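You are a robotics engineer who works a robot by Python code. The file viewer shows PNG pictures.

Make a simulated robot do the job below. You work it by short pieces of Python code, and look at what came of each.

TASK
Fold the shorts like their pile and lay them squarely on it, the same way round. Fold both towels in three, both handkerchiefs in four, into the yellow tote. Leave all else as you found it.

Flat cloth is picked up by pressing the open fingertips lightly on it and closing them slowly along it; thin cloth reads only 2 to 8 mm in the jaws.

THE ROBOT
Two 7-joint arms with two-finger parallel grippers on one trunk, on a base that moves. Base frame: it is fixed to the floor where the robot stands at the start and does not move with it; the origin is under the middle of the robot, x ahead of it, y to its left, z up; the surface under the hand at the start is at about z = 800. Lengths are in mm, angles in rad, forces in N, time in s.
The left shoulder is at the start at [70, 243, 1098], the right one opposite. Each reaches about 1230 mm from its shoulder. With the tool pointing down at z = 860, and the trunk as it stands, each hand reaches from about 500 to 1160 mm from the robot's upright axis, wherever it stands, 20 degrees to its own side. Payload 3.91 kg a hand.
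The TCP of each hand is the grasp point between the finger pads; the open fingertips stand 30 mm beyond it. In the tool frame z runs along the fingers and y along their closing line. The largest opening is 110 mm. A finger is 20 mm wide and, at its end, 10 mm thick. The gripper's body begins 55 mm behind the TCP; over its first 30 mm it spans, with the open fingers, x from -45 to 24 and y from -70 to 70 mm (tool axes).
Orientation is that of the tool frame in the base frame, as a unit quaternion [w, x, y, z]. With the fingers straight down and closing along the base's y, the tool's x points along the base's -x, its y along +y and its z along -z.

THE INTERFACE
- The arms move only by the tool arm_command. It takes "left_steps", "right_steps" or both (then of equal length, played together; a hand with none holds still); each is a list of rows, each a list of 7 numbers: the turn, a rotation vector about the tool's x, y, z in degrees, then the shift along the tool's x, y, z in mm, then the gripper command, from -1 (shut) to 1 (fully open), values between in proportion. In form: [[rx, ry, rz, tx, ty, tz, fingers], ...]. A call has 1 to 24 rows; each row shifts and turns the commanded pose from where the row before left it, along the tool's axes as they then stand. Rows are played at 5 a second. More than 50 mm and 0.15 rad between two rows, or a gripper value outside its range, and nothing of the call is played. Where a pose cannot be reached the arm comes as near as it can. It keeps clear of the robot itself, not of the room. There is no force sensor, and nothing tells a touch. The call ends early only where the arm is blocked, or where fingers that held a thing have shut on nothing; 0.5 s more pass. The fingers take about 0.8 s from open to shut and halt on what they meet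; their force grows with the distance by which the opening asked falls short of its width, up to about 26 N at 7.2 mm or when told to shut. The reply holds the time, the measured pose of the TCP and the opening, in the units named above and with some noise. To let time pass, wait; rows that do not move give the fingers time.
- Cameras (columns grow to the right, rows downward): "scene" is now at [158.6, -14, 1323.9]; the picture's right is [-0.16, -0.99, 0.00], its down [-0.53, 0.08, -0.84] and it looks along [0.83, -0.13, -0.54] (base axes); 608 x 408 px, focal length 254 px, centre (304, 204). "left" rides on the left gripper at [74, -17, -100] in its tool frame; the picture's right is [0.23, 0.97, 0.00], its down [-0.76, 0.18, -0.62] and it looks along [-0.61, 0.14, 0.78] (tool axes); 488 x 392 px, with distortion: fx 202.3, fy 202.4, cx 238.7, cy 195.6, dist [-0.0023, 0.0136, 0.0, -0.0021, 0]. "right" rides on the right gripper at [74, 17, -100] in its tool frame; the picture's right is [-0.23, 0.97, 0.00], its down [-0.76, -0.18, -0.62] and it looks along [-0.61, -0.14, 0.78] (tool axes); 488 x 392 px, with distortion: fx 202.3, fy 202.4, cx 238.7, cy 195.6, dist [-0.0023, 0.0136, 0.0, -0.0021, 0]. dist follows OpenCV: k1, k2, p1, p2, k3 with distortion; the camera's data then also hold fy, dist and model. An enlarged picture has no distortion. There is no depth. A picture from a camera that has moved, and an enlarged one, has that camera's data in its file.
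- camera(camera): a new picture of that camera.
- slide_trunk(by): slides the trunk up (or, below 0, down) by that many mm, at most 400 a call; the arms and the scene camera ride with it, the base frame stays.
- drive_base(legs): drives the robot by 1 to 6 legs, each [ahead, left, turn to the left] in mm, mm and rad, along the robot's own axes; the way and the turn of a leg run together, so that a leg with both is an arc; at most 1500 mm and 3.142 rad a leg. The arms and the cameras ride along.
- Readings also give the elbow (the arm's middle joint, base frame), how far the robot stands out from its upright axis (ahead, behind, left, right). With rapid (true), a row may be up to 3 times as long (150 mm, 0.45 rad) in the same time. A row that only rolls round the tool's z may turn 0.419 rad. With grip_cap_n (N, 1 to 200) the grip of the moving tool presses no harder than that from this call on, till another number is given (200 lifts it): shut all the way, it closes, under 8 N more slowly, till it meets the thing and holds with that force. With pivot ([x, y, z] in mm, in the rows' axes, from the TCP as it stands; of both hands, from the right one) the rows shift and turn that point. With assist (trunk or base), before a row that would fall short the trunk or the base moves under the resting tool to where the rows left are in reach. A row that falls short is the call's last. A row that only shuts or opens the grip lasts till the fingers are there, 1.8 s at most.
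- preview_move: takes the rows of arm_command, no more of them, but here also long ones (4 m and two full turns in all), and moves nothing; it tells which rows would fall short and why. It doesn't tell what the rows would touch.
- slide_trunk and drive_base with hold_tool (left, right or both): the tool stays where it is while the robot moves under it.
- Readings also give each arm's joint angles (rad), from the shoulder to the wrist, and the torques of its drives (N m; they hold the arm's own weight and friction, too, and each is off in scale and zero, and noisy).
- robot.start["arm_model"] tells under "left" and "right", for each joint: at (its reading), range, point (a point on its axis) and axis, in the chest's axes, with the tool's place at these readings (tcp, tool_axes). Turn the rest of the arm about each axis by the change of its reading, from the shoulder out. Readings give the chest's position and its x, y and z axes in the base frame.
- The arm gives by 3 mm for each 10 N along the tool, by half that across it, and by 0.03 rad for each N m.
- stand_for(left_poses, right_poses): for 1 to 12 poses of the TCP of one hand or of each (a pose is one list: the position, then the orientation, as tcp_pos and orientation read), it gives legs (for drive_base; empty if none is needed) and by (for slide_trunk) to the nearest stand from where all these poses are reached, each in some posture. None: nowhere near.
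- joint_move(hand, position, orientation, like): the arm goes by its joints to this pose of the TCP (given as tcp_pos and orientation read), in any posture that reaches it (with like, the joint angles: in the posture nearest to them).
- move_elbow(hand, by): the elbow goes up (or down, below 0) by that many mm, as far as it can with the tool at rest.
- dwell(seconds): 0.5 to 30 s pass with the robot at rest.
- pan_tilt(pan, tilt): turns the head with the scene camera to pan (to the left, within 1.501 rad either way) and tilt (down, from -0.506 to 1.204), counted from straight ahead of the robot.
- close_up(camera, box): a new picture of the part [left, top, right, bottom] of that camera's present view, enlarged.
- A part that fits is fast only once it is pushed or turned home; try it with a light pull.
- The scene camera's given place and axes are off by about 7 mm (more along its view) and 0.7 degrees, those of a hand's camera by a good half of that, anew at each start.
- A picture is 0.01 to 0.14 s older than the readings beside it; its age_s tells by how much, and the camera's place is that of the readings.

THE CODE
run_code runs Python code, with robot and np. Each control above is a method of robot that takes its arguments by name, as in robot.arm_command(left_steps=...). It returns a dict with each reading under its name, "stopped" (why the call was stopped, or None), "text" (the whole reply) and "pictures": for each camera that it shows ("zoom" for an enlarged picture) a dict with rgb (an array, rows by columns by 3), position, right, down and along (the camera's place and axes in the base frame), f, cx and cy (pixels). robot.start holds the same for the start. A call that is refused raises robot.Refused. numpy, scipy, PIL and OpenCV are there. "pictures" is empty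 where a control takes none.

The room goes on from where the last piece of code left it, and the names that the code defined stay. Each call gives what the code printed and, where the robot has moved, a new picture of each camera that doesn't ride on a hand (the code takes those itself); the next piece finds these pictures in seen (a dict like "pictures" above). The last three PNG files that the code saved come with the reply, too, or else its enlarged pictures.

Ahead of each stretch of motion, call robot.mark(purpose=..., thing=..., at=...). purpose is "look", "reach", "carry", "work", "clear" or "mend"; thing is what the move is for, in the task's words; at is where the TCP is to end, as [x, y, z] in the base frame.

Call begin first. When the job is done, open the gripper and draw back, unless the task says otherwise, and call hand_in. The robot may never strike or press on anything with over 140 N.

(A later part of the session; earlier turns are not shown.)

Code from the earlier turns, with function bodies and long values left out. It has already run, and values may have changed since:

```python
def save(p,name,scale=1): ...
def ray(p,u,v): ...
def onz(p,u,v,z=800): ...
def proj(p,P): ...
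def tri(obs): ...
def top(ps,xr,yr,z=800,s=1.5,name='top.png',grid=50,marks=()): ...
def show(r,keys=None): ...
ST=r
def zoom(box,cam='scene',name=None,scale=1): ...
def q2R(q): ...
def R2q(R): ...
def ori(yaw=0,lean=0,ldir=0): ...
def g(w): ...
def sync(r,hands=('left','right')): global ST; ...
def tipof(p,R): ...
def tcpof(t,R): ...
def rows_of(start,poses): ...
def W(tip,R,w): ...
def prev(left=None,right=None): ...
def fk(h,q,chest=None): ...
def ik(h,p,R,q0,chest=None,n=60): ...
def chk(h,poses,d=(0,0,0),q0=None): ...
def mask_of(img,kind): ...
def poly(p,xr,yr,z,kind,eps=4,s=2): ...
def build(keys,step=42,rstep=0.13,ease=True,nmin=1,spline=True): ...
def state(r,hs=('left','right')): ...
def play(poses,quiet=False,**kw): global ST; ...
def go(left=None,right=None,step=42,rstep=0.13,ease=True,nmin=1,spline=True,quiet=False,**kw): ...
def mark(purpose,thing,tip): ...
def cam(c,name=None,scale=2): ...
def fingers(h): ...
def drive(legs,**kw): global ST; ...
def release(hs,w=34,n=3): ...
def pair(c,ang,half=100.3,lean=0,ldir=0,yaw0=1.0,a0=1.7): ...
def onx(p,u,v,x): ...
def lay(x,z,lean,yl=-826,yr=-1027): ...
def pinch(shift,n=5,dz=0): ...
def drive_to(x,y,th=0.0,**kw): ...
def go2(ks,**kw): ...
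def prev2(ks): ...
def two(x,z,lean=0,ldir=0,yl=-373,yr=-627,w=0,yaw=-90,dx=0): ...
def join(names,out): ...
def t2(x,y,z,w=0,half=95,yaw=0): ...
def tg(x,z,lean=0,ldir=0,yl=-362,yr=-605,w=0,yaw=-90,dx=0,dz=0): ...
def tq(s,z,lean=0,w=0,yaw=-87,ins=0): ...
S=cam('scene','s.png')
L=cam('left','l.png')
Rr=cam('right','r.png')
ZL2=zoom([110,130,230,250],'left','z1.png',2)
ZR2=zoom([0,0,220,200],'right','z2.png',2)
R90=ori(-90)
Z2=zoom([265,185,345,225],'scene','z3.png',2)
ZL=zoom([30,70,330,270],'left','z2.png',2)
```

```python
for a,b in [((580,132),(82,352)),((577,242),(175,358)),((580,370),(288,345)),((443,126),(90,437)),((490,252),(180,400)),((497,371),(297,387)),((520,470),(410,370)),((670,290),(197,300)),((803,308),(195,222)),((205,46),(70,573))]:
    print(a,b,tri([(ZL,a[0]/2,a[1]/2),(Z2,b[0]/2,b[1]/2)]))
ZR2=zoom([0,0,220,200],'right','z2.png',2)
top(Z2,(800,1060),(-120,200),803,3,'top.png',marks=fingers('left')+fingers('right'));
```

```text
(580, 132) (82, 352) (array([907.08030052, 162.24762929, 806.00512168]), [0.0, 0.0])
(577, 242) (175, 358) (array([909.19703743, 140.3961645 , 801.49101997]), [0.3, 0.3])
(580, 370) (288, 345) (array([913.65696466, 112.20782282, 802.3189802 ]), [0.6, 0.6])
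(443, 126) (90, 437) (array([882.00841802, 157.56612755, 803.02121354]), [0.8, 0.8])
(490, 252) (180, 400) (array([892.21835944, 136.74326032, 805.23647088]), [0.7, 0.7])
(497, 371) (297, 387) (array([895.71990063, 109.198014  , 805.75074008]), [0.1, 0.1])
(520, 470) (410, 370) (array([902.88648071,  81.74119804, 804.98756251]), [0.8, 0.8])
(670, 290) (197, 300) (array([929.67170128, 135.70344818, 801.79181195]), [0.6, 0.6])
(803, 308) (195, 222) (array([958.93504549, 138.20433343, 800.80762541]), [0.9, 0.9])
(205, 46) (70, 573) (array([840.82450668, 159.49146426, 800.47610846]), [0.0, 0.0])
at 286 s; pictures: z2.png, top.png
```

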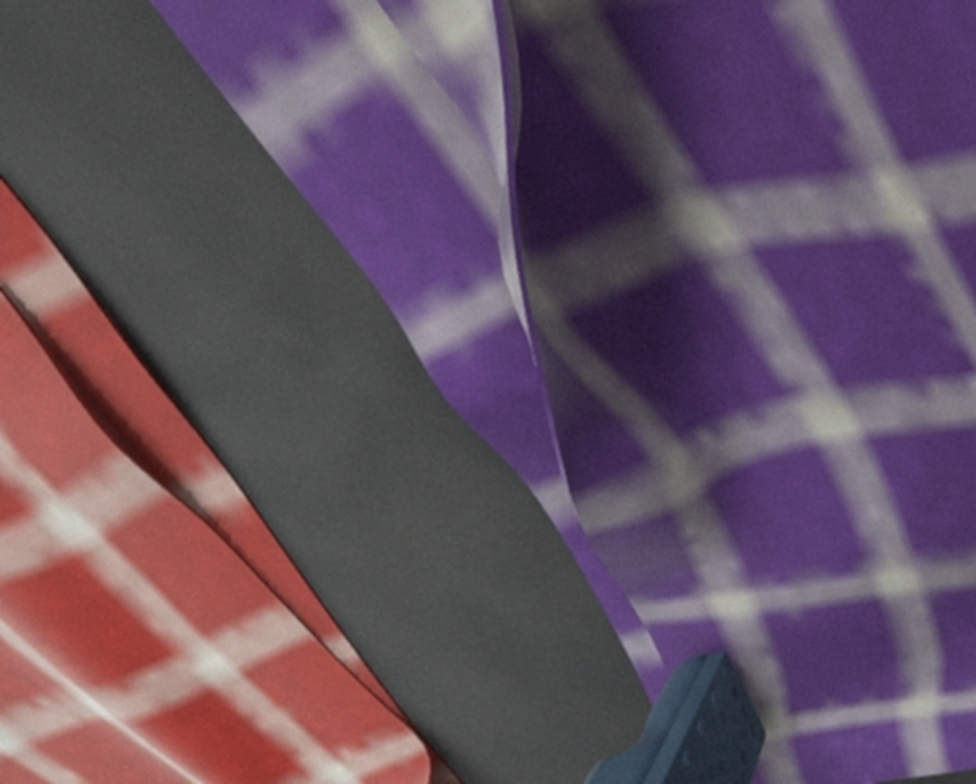

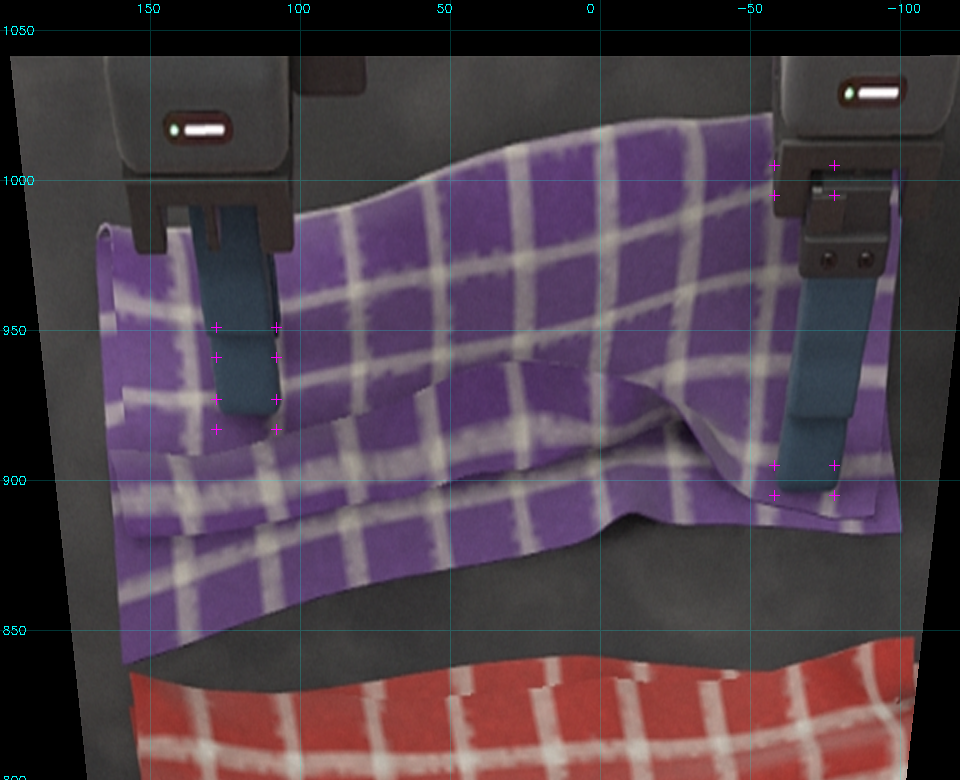

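```python
Rl=ori(-90,12,90); Rr20=ori(-90,20,-90)
# right rolls on the -y edge of its tips
pe=np.array([950,-78,799.5]); 
def rtip(a):
    R=ori(-90,a,-90); return W(pe+R.apply([10,0,0]),R,90)
print(rtip(0)[0],rtip(20)[0])
kl=[W((946,80,828),ori(-90,6,90),0),W((952,25,826),Rl,0),W((948,10,812),Rl,0)]
kr=[rtip(8),rtip(16),rtip(20)]
r=prev(kl,kr)
```

```text
[950.  -68.  829.5] [950.         -78.86367809 831.11098006]
every row is in reach
at 286 s; pictures: scene
```

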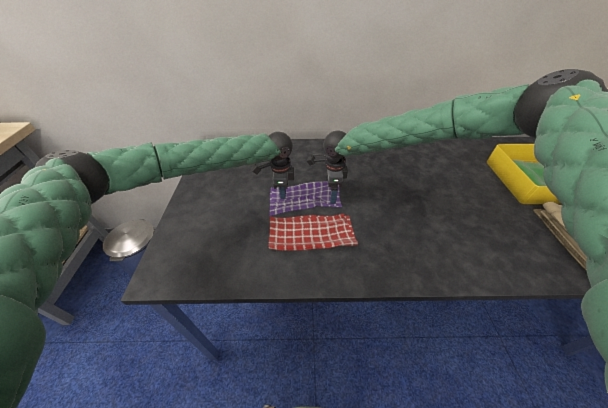

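```python
Rl=ori(-90,15,90)
mark('mend','purple handkerchief',(902,16,809))
kl=[W((944,85,828),ori(-90,7,90),0),W((953,30,827),Rl,0),W((946,12,813),Rl,0),W((925,12,810),Rl,0),W((902,16,809),Rl,0)]
kr=[rtip(10),rtip(19),rtip(20),rtip(20),rtip(20)]
go(left=kl,right=kr,step=16,rstep=0.08)
Z2=zoom([265,185,345,225],'scene','z3.png',2); ZL=zoom([30,40,330,280],'left','z2.png',2)
```

```text
t 288.3 rows 11
left tip [902.   16.7 808.8] off cmd [-0.1  0.7 -0.2] ang 0.005 w 0.0 q [ 1.22  0.48 -1.54  1.57  1.37 -1.2  -0.49]
right tip [950.1 -68.8 804.7] off cmd [ 0.1 -0.2  1.8] ang 0.002 w 89.6 q [ 1.51  0.6  -1.97  1.5  -1.33  0.86 -0.8 ]
at 289 s; pictures: scene, z3.png, z2.png
```

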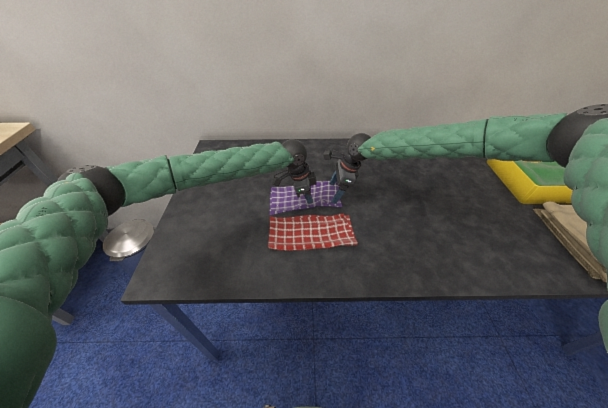

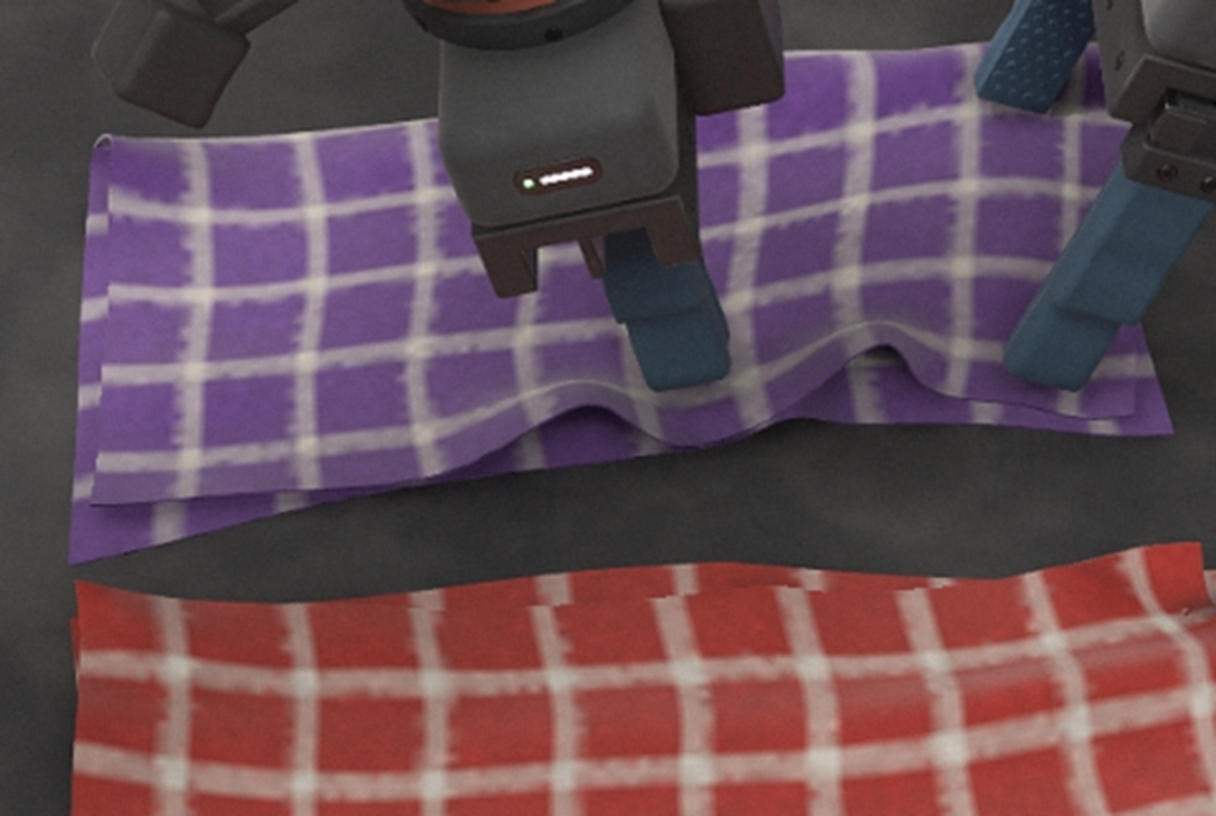

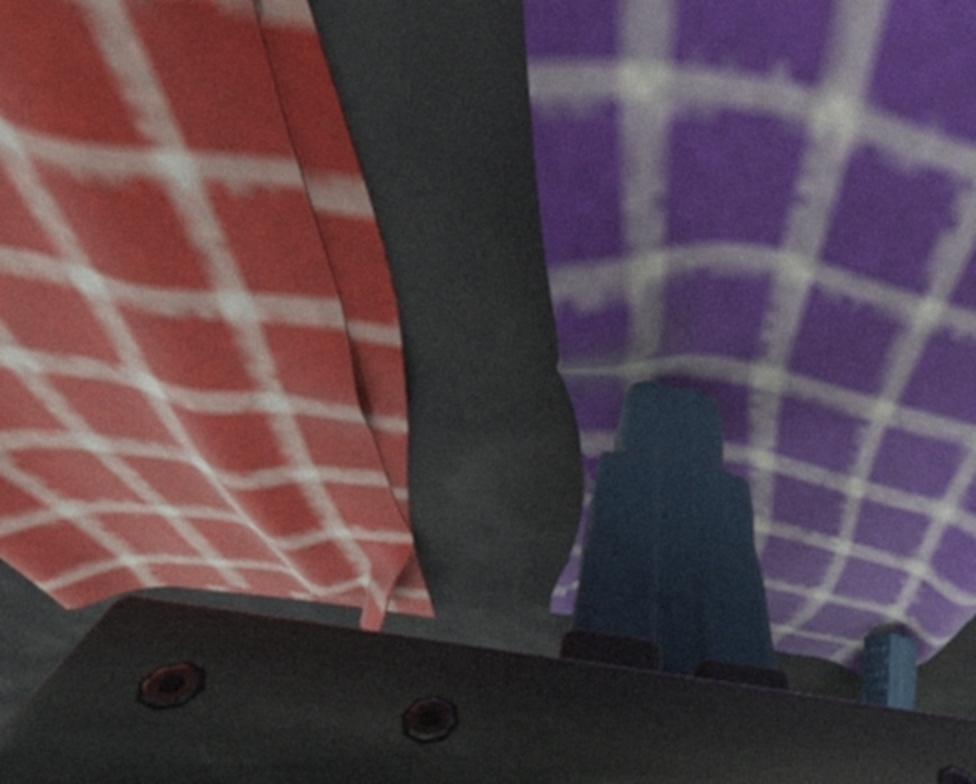

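```python
Z=zoom([255,170,370,255],'scene')
top(Z,(680,1060),(-150,190),802,2.8,'top.png');
L=cam('left','l.png'); Rr=cam('right','r.png')
```

```text
at 289 s; pictures: top.png, l.png, r.png
```

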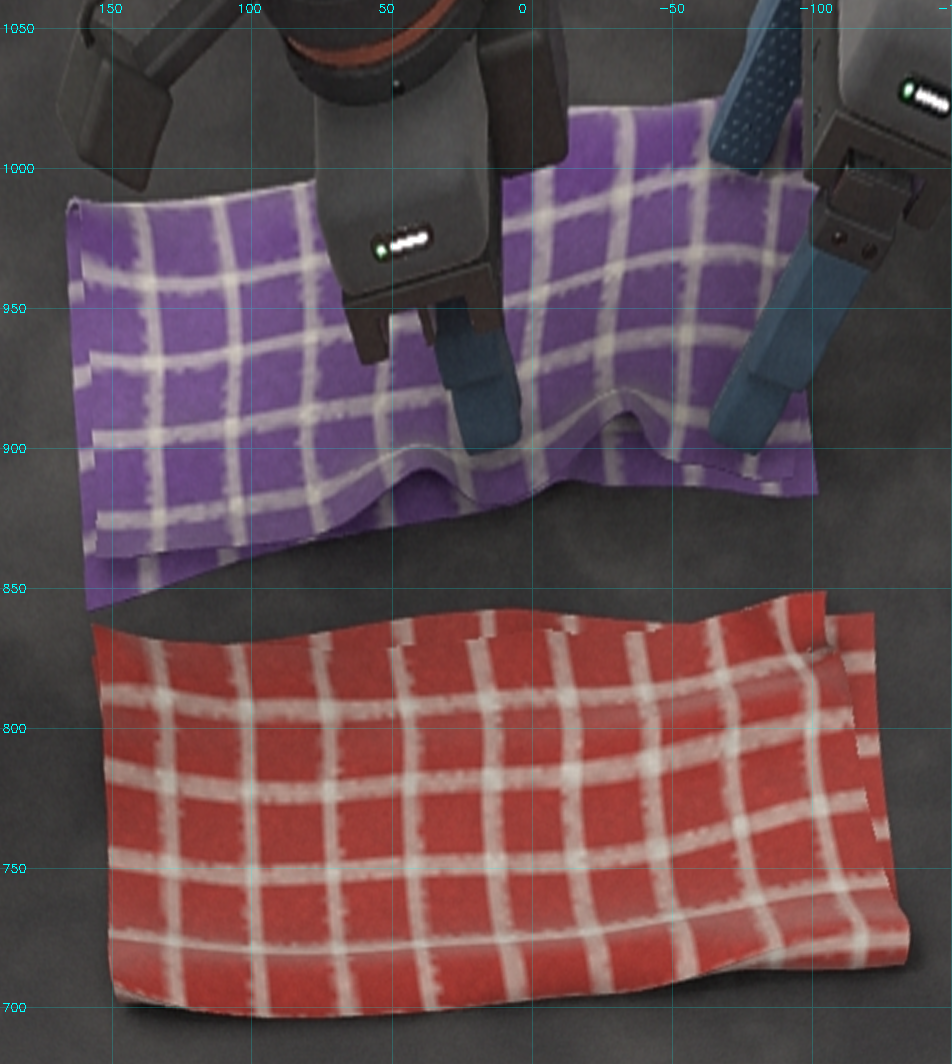

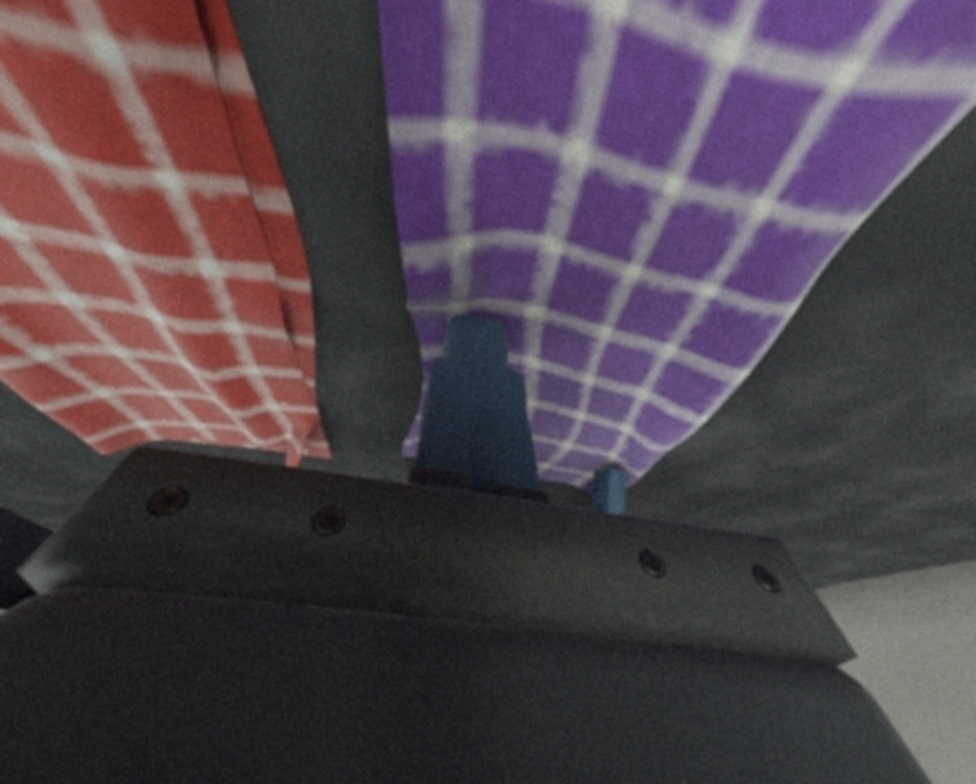

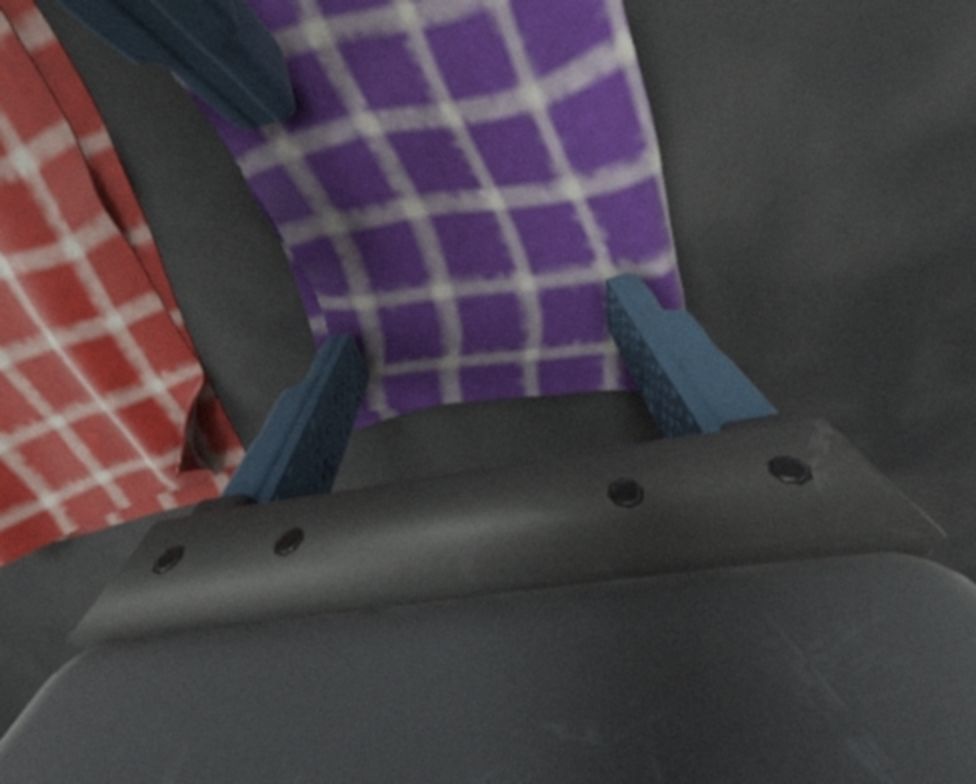

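```python
RP=ori(10.5); RR=ori(3)
kl=[W((912,28,832),ori(-86,12,90),10),W((932,38,846),ori(-62,6,90),35),W((944,34,846),ori(-25),58),W((944,30,832),RP,64)]
kr=[W((925,-100,836),ori(-86,16,-90),86),W((825,-112,856),ori(-58,6,-90),76),W((770,-50,852),ori(-22),66),W((770,15,832),RR,64)]
r=prev(kl,kr)
if 'every row' in r['text']:
    mark('reach','red and purple handkerchiefs',(770,15,800))
    go(left=kl,right=kr)
    Z=zoom([255,170,370,255],'scene')
    top(Z,(680,1060),(-150,190),802,2.4,'top.png',marks=fingers('left')+fingers('right'))
    L=cam('left'); Rr=cam('right')
    top(L,(820,1060),(-130,190),802,2.6,'tl.png',marks=fingers('left'));top(Rr,(660,880),(-150,180),802,2.6,'tr.png',marks=fingers('right'));
```

```text
every row is in reach
t 292.9 rows 16
left tip [944.1  31.3 832. ] off cmd [0.1 1.1 0. ] ang 0.006 w 63.0 q [ 1.26  0.38 -1.51  1.45  1.28 -1.48  1.25]
right tip [769.4  16.1 832.9] off cmd [-0.5  1.   0.9] ang 0.005 w 65.9 q [ 1.67  0.45 -2.12  1.91 -1.66  1.06 -1.73]
at 293 s; pictures: scene, top.png, tl.png, tr.png
```

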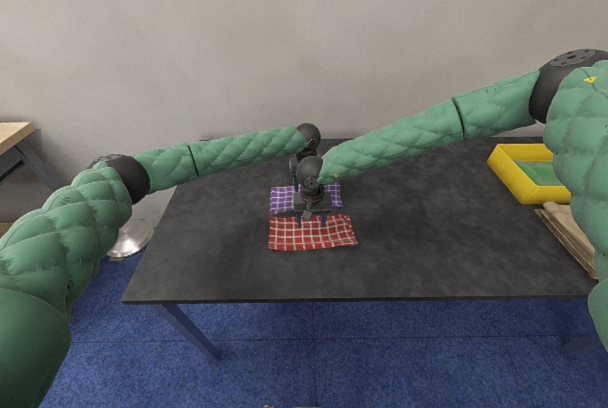

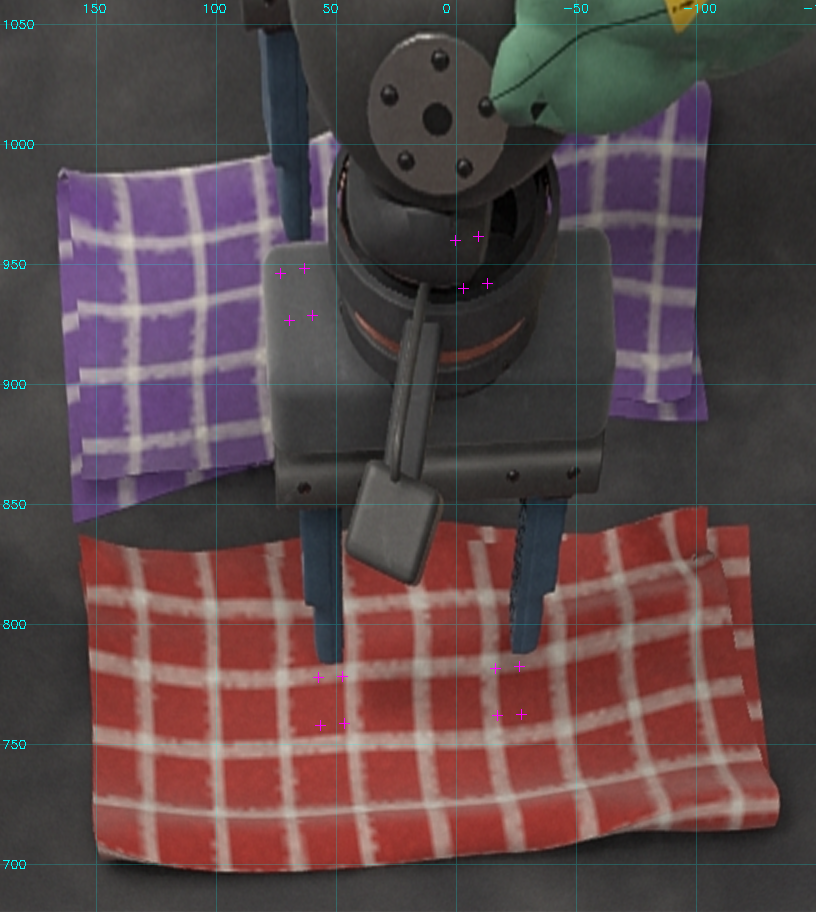

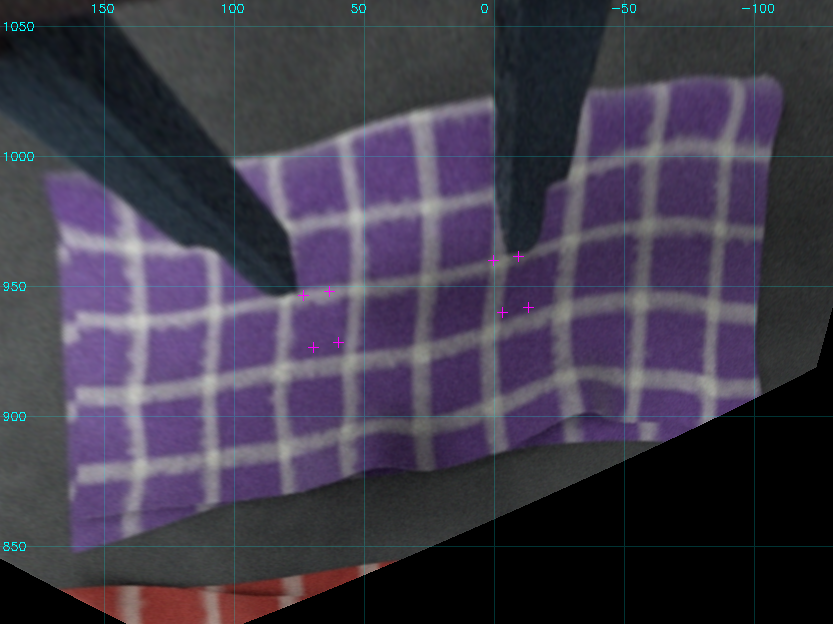

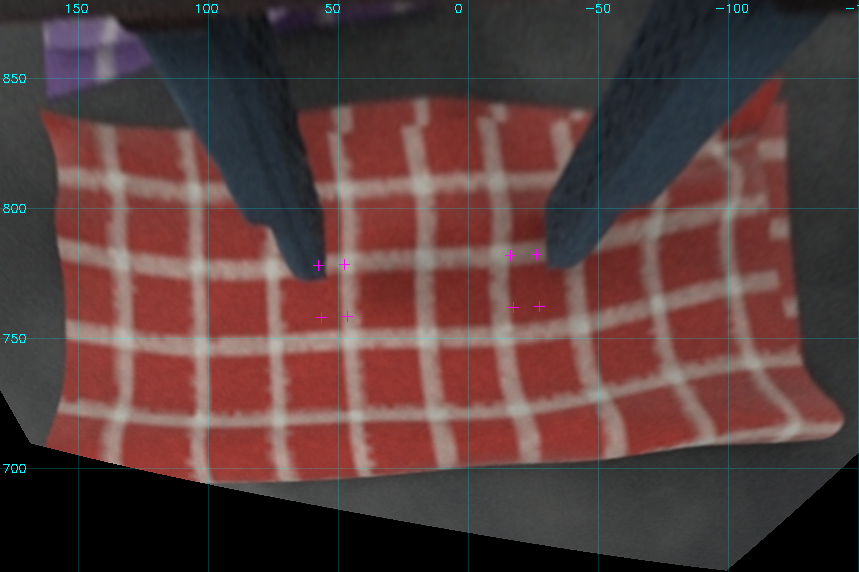

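```python
go(left=[W((947,29.5,812),RP,64),W((947,29.5,799),RP,64)],right=[W((770,14.5,812),RR,64),W((770,14.5,799),RR,64)],step=14)
mark('work','red and purple handkerchiefs',(770,15,800))
pinch({'left':(0,0),'right':(0,0)},n=6)
L=cam('left','l.png'); Rr=cam('right','r.png')
```

```text
t 294.2 rows 3
left tip [946.9  30.7 801.5] off cmd [-0.2  1.1  2.5] ang 0.005 w 63.0 q [ 1.23  0.37 -1.52  1.41  1.25 -1.44  1.24]
right tip [769.6  15.7 801.3] off cmd [-0.3  1.1  2.3] ang 0.005 w 63.0 q [ 1.64  0.43 -2.15  1.88 -1.7   1.03 -1.72]
t 298.0 rows 8
left tip [947.6  30.6 801.5] off cmd [0.6 1.2 2.5] ang 0.002 w 2.5 q [ 1.23  0.37 -1.52  1.4   1.26 -1.44  1.23]
right tip [769.5  16.1 801.3] off cmd [-0.6  1.5  2.3] ang 0.005 w 2.5 q [ 1.64  0.44 -2.15  1.88 -1.7   1.03 -1.72]
at 298 s; pictures: scene, l.png, r.png
```

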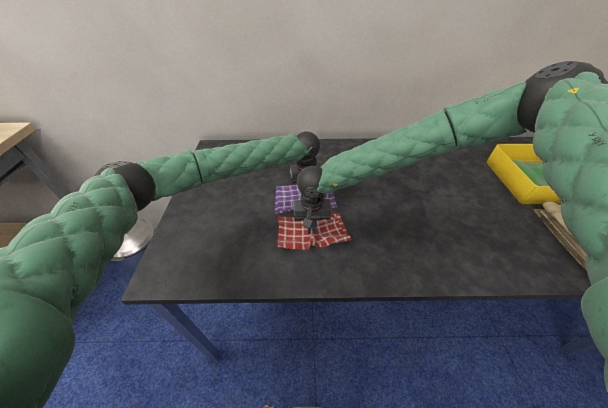

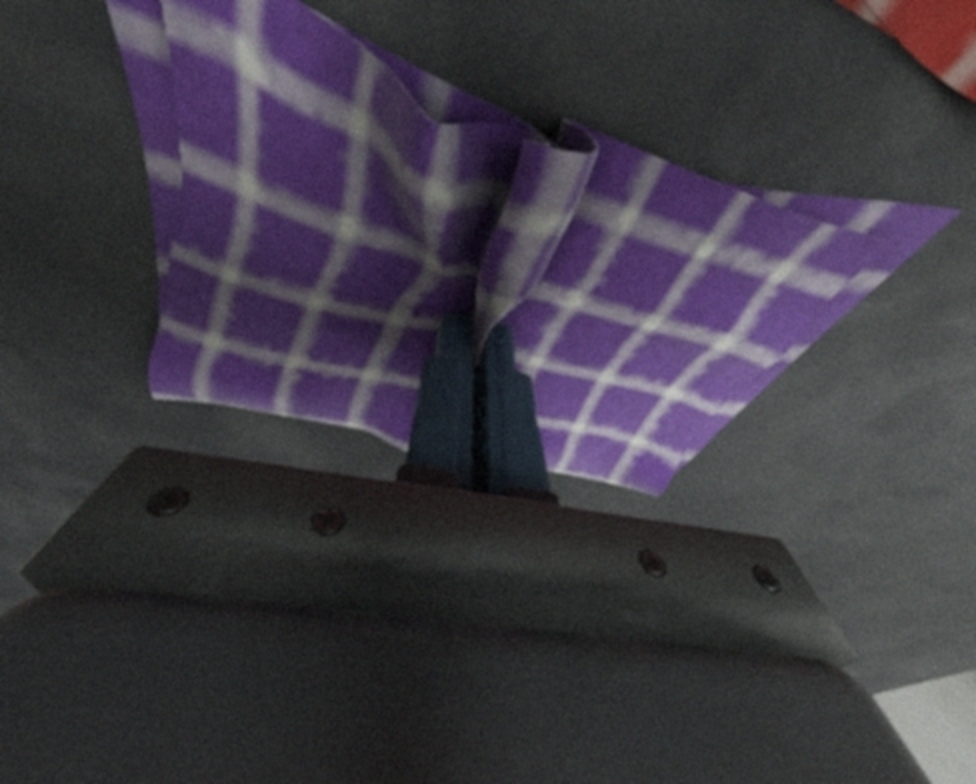

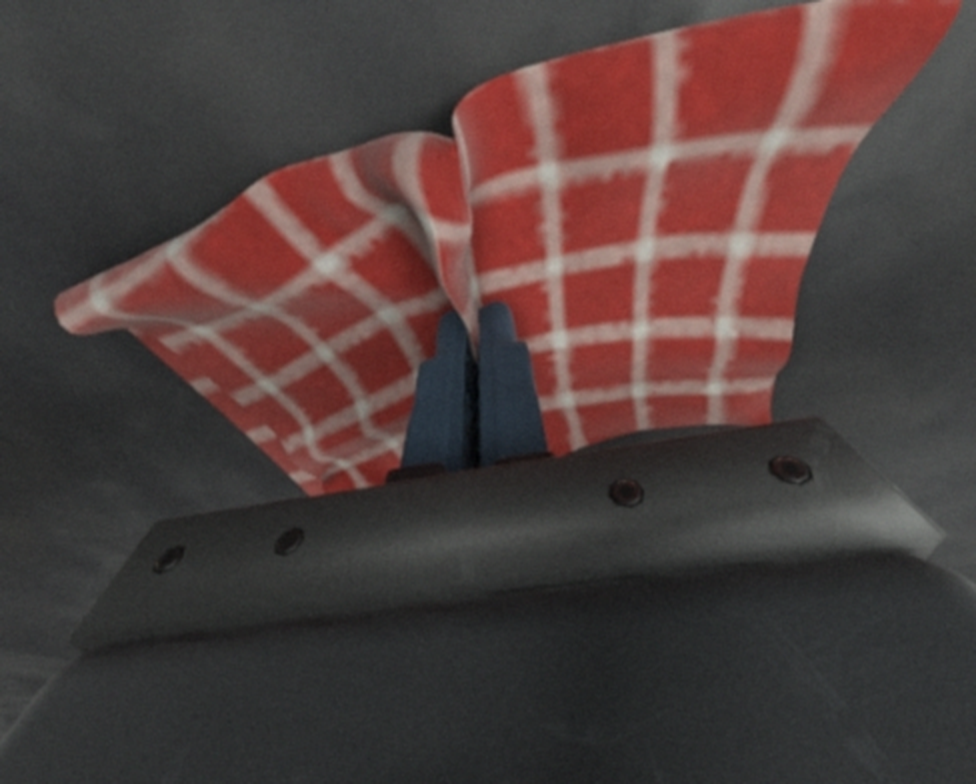

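```python
kl=[W((947,30,860),RP,0),W((947,32,925),ori(8),0),W((940,75,975),ori(0),0)]
kr=[W((770,15,860),RR,0),W((772,12,925),ori(2),0),W((790,-45,975),ori(0),0)]
go(left=kl,right=kr,step=22)
Z=zoom([255,130,370,230],'scene','z1.png',2); L=cam('left','l.png'); Rr=cam('right','r.png')
```

```text
t 300.5 rows 10
left tip [940.4  76.1 975.6] off cmd [0.5 1.1 0.6] ang 0.002 w 2.5 q [ 1.39  0.48 -1.44  1.57  1.4  -1.61  1.08]
right tip [789.6 -44.2 976. ] off cmd [-0.5  0.7  1. ] ang 0.003 w 2.5 q [ 1.85  0.6  -2.06  1.99 -1.49  1.18 -1.82]
at 303 s; pictures: scene, z1.png, l.png, r.png
```

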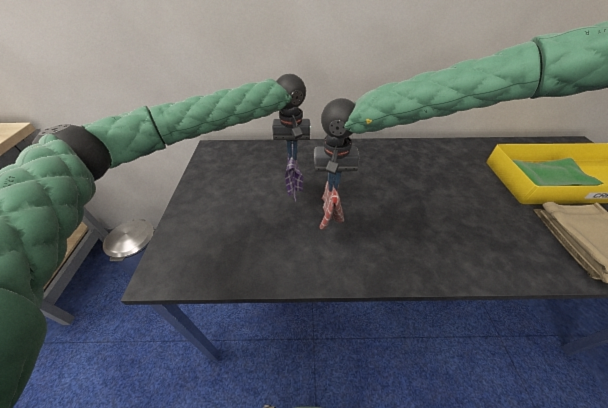

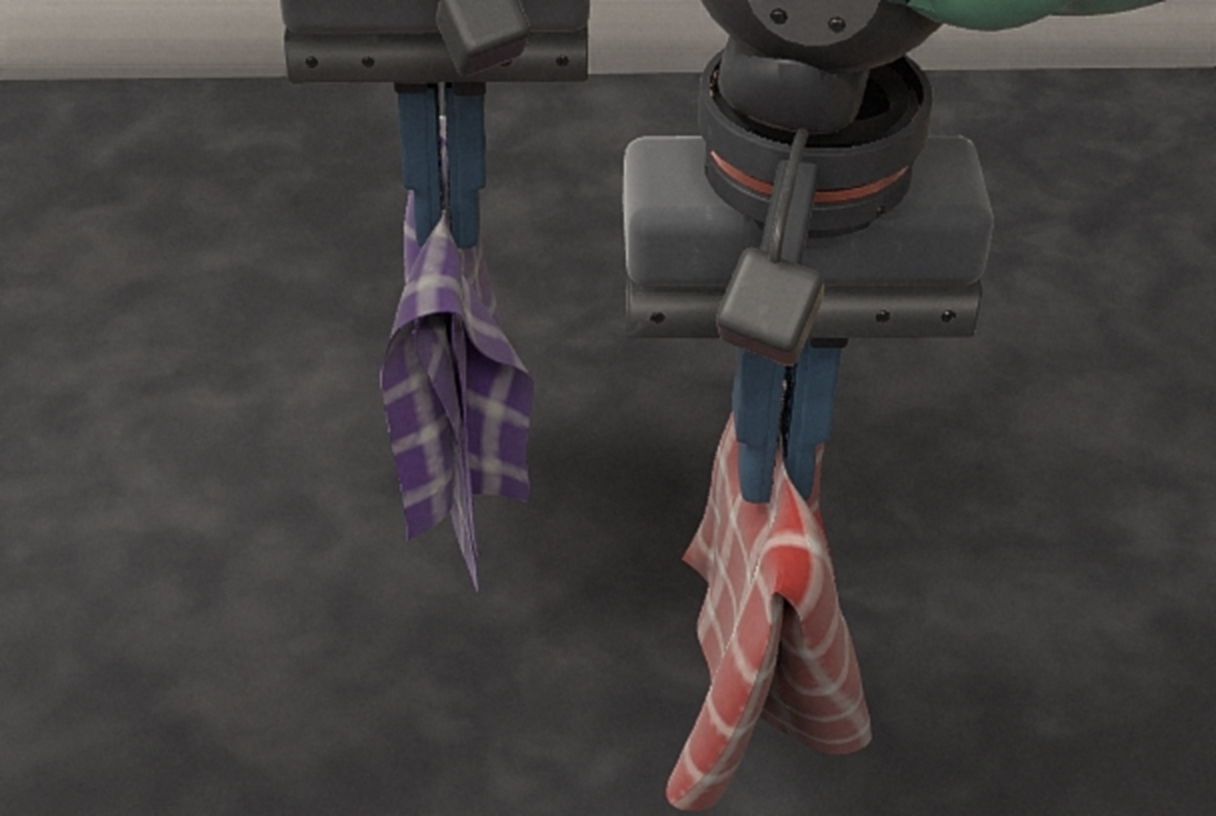

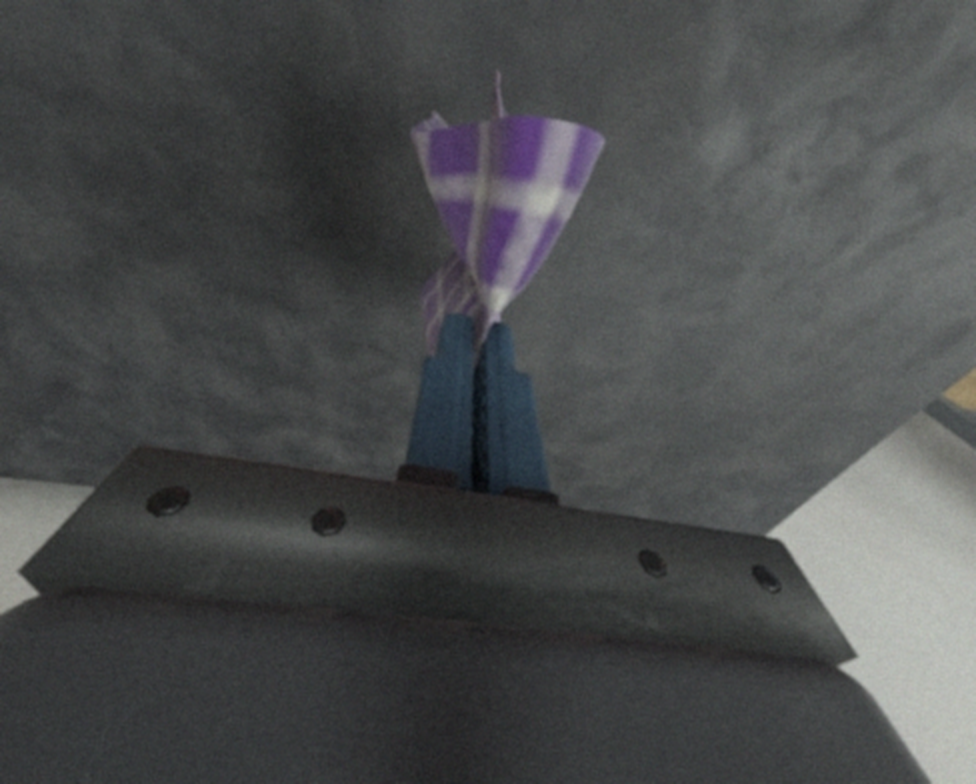

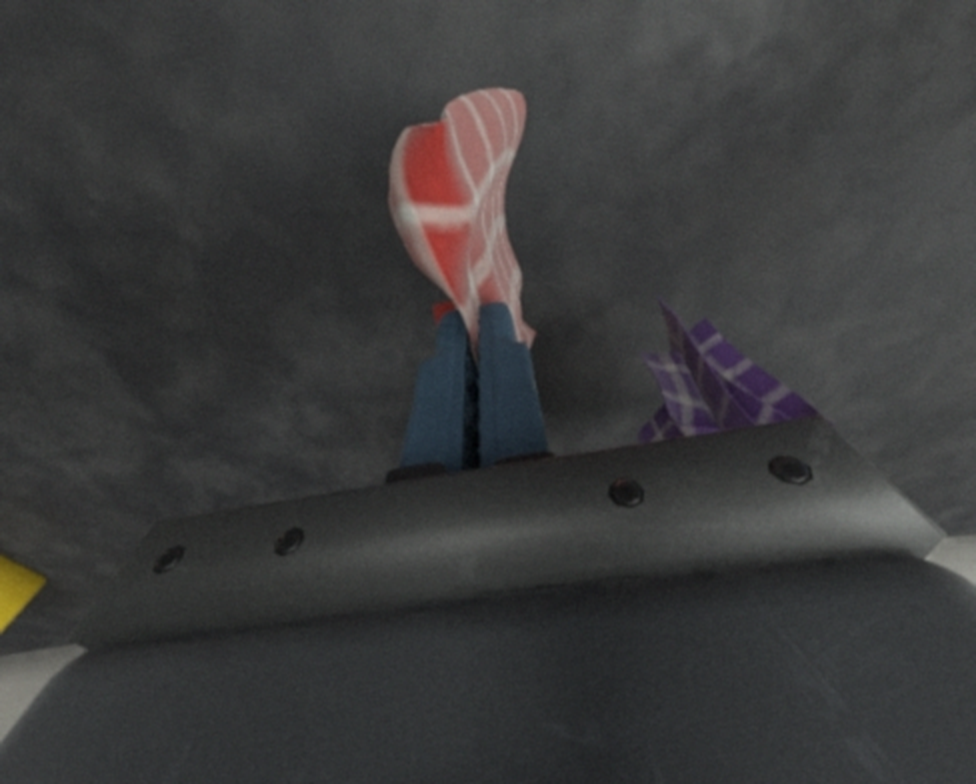

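```python
BX,BY=150,-1040
X0,Y0,H0=ST['robot x, y, heading']
def rel(p): return (p[0]-BX+X0,p[1]-BY+Y0,p[2])
kl=[W((955,200,1015),ori(0,4,-90),0),W(rel((1020,-700,1030)),ori(0,10,-90),0)]
kr=[W((880,-160,1015),ori(0,4,90),0),W(rel((1022,-1368,1030)),ori(0,10,90),0)]
r=prev(kl,kr)
for h,k in (('right',[W(rel((1022,-1368,1030)),ori(0,10,90),0),W(rel((1022,-1350,965)),ori(0,15,90),0),W(rel((1022,-1245,900)),ori(0,32,90),0),W(rel((1022,-1165,820)),ori(0,32,90),0)]),('left',[W(rel((1020,-700,1030)),ori(0,10,-90),0),W(rel((1020,-722,965)),ori(0,15,-90),0),W(rel((1020,-825,905)),ori(0,35,-90),0),W(rel((1020,-970,855)),ori(0,45,-90),0)])):
    prev(**{h:k})
```

```text
every row is in reach
right hand would fall short: row 4 (row 4: the arm would meet the other arm; short by 72.0 mm and 0.0 rad; the last pose is in reach with the trunk moved by 50.0 mm; with assist the robot looks for a place from which the rows are in reach)
every row is in reach
at 303 s; pictures: scene
```

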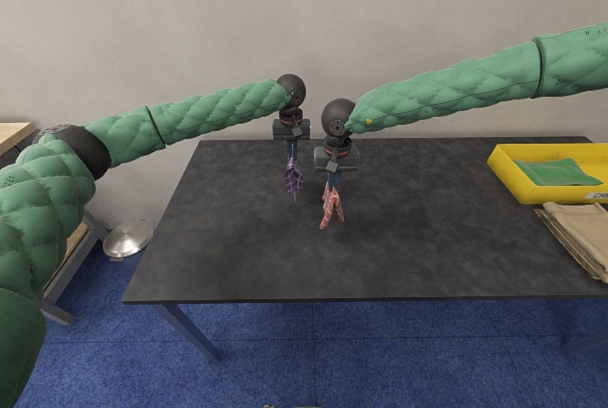

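```python
mark('carry','red and purple handkerchiefs',(1022,-1368,1030))
go(left=kl,right=kr)
drive_to(BX,BY)
S=cam('scene','s.png'); L=cam('left','l.png'); Rr=cam('right','r.png')
```

```text
t 305.2 rows 8
left tip [ 972.3  377.6 1030.4] off cmd [0.1 1.3 0.4] ang 0.004 w 2.5 q [ 1.48  0.82 -1.47  1.56  1.37 -1.72  0.73]
right tip [ 973.9 -290.  1031.2] off cmd [-0.4  1.6  1.3] ang 0.003 w 2.5 q [ 1.91  0.73 -2.12  1.56 -1.44  1.38 -2.38]
drive None [150.9, -1037.6, 0.003] t 312.2
left tip [1017.6 -695.2 1030.9] off cmd [0. 0. 0.] ang 0.0 w 2.5 q [ 1.48  0.82 -1.47  1.57  1.37 -1.72  0.73]
right tip [ 1023.2 -1362.3  1030.8] off cmd [0. 0. 0.] ang 0.0 w 2.5 q [ 1.91  0.73 -2.12  1.56 -1.44  1.38 -2.38]
at 313 s; pictures: scene, s.png, l.png, r.png
```

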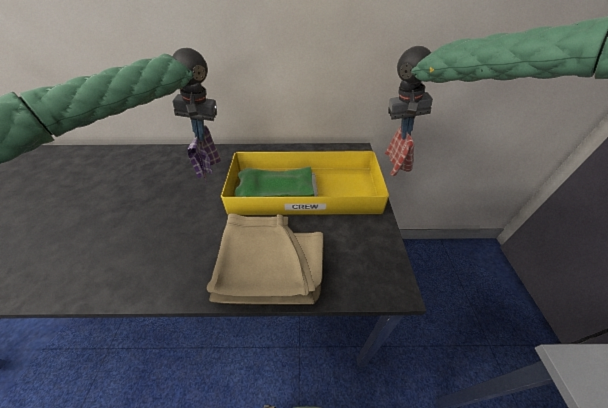

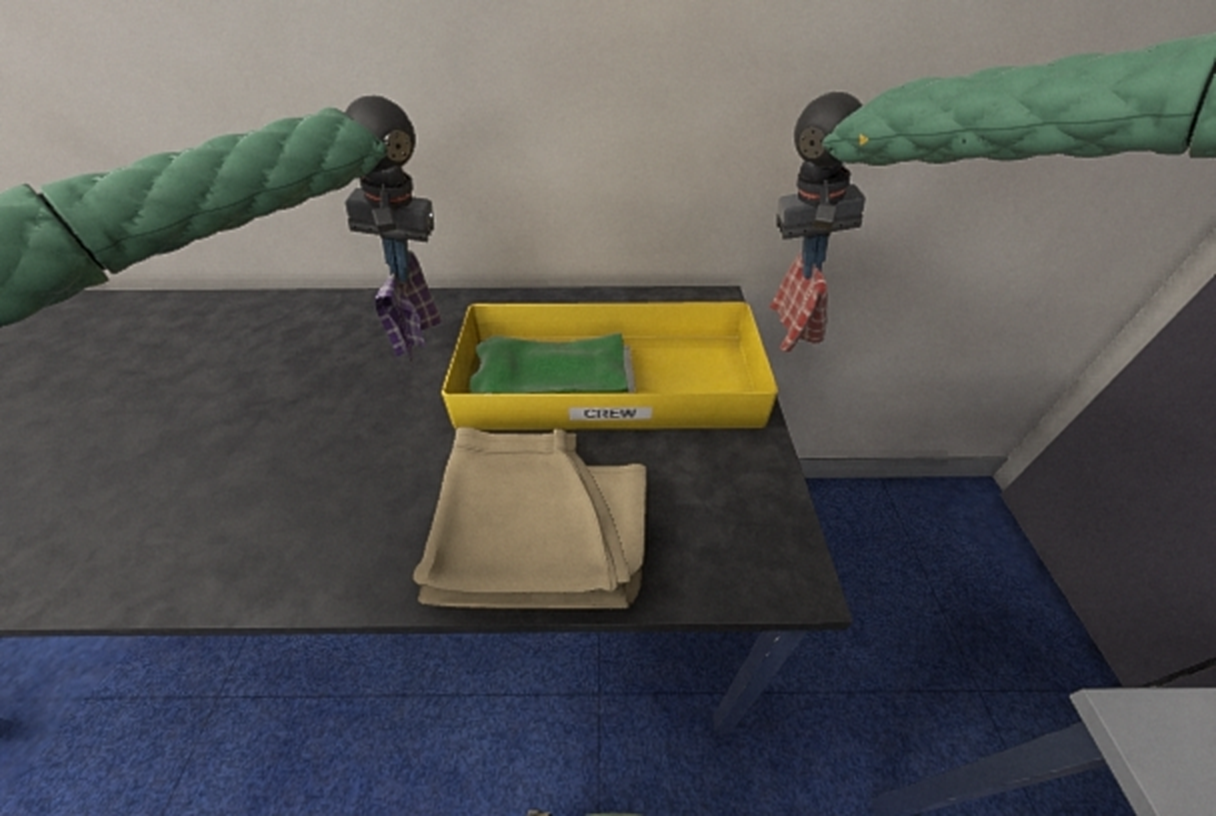

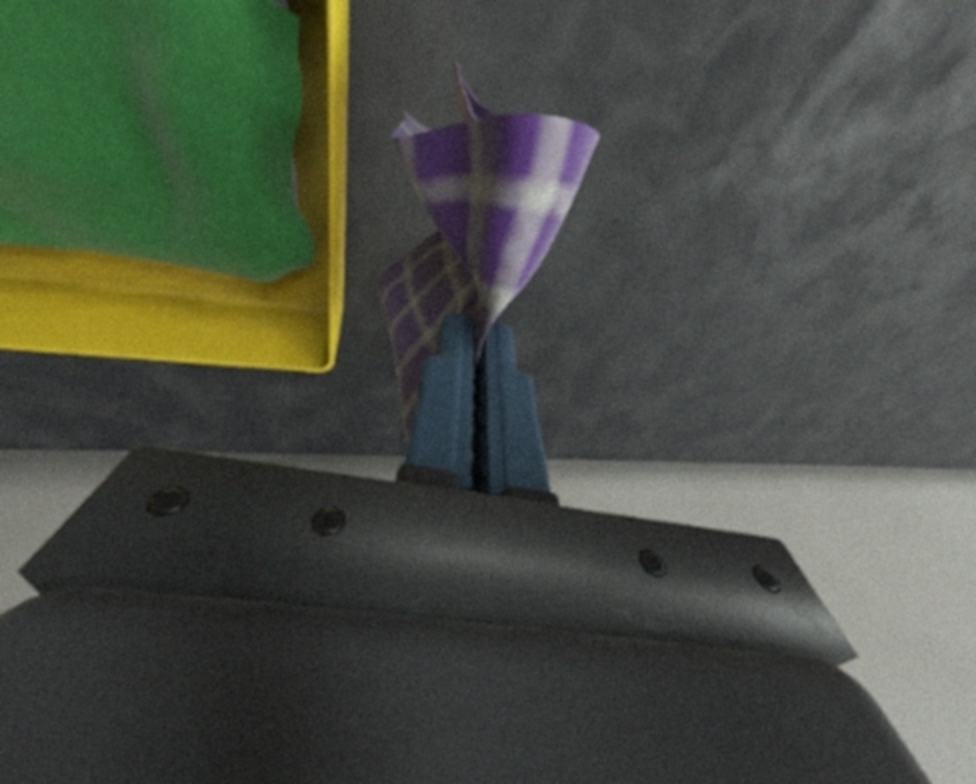

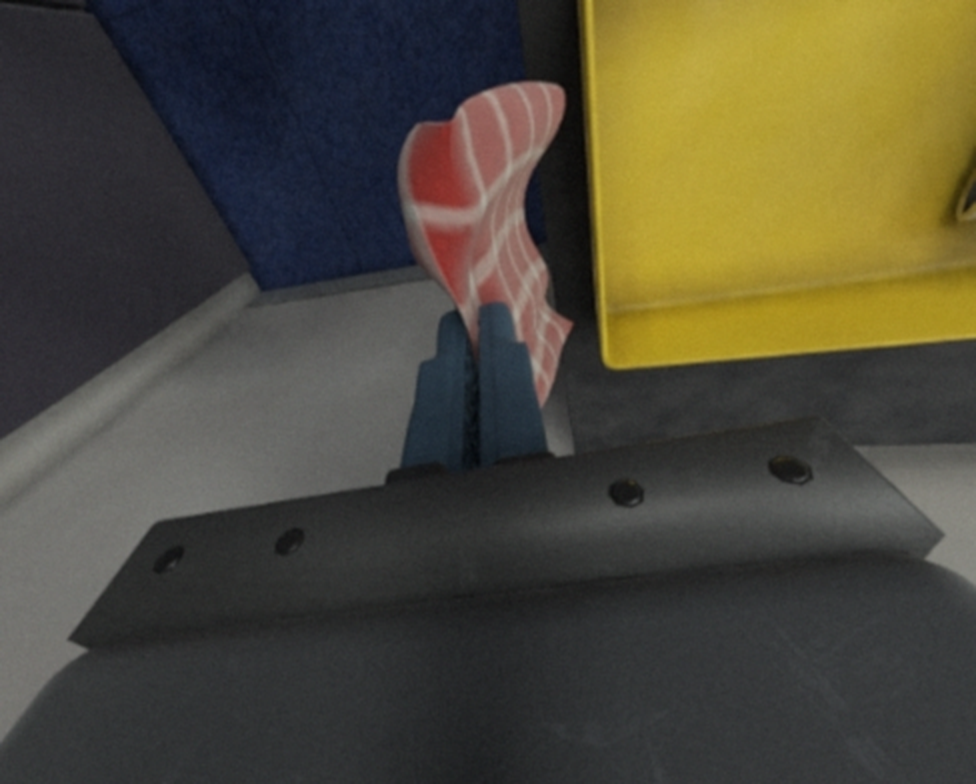

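```python
Z=zoom([170,110,430,240],'scene','z1.png',2)
Zp=zoom([175,125,235,185],'scene','z2.png',1); Zr=zoom([372,120,432,180],'scene','z3.png',1)
for n,uv in dict(FL=(470,305),FR=(746,303),NL=(443,393),NR=(776,393)).items(): print(n,onz(S,uv[0]/2,uv[1]/2,891).round())
print(tri([(S,470/2,305/2),(L,331/2,370/2)]),tri([(S,746/2,303/2),(Rr,607/2,366/2)]))
for uv in [(590,20),(598,200)]: print('right rim',onz(Rr,uv[0]/2,uv[1]/2,891).round())
for uv in [(345,20),(342,200)]: print('left rim',onz(L,uv[0]/2,uv[1]/2,891).round())
print('red near corner',tri([(S,785/2,350/2),(Rr,560/2,88/2)]),'far',tri([(S,771/2,304/2),(Rr,572/2,322/2)]))
print('purple', tri([(S,439/2,320/2),(L,381/2,290/2)]))
```

```text
FL [1140. -759.  891.]
FR [ 1151. -1308.   891.]
NL [ 893. -763.  891.]
NR [  897. -1311.   891.]
(array([1152.88474198, -756.64690329,  884.03737854]), [2.1, 2.1]) (array([ 1153.24785212, -1309.38347507,   888.43703419]), [1.2, 1.2])
right rim [  946. -1313.   891.]
right rim [ 1026. -1312.   891.]
left rim [ 943. -753.  891.]
left rim [1023. -753.  891.]
red near corner (array([  964.30103953, -1330.07281071,   926.9717612 ]), [2.4, 2.4]) far (array([ 1079.71110311, -1331.483663  ,   938.11530577]), [0.5, 0.5])
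purple (array([1063.41233476, -724.02528722,  913.44357208]), [3.3, 3.3])
at 313 s; pictures: z1.png, z2.png, z3.png
```

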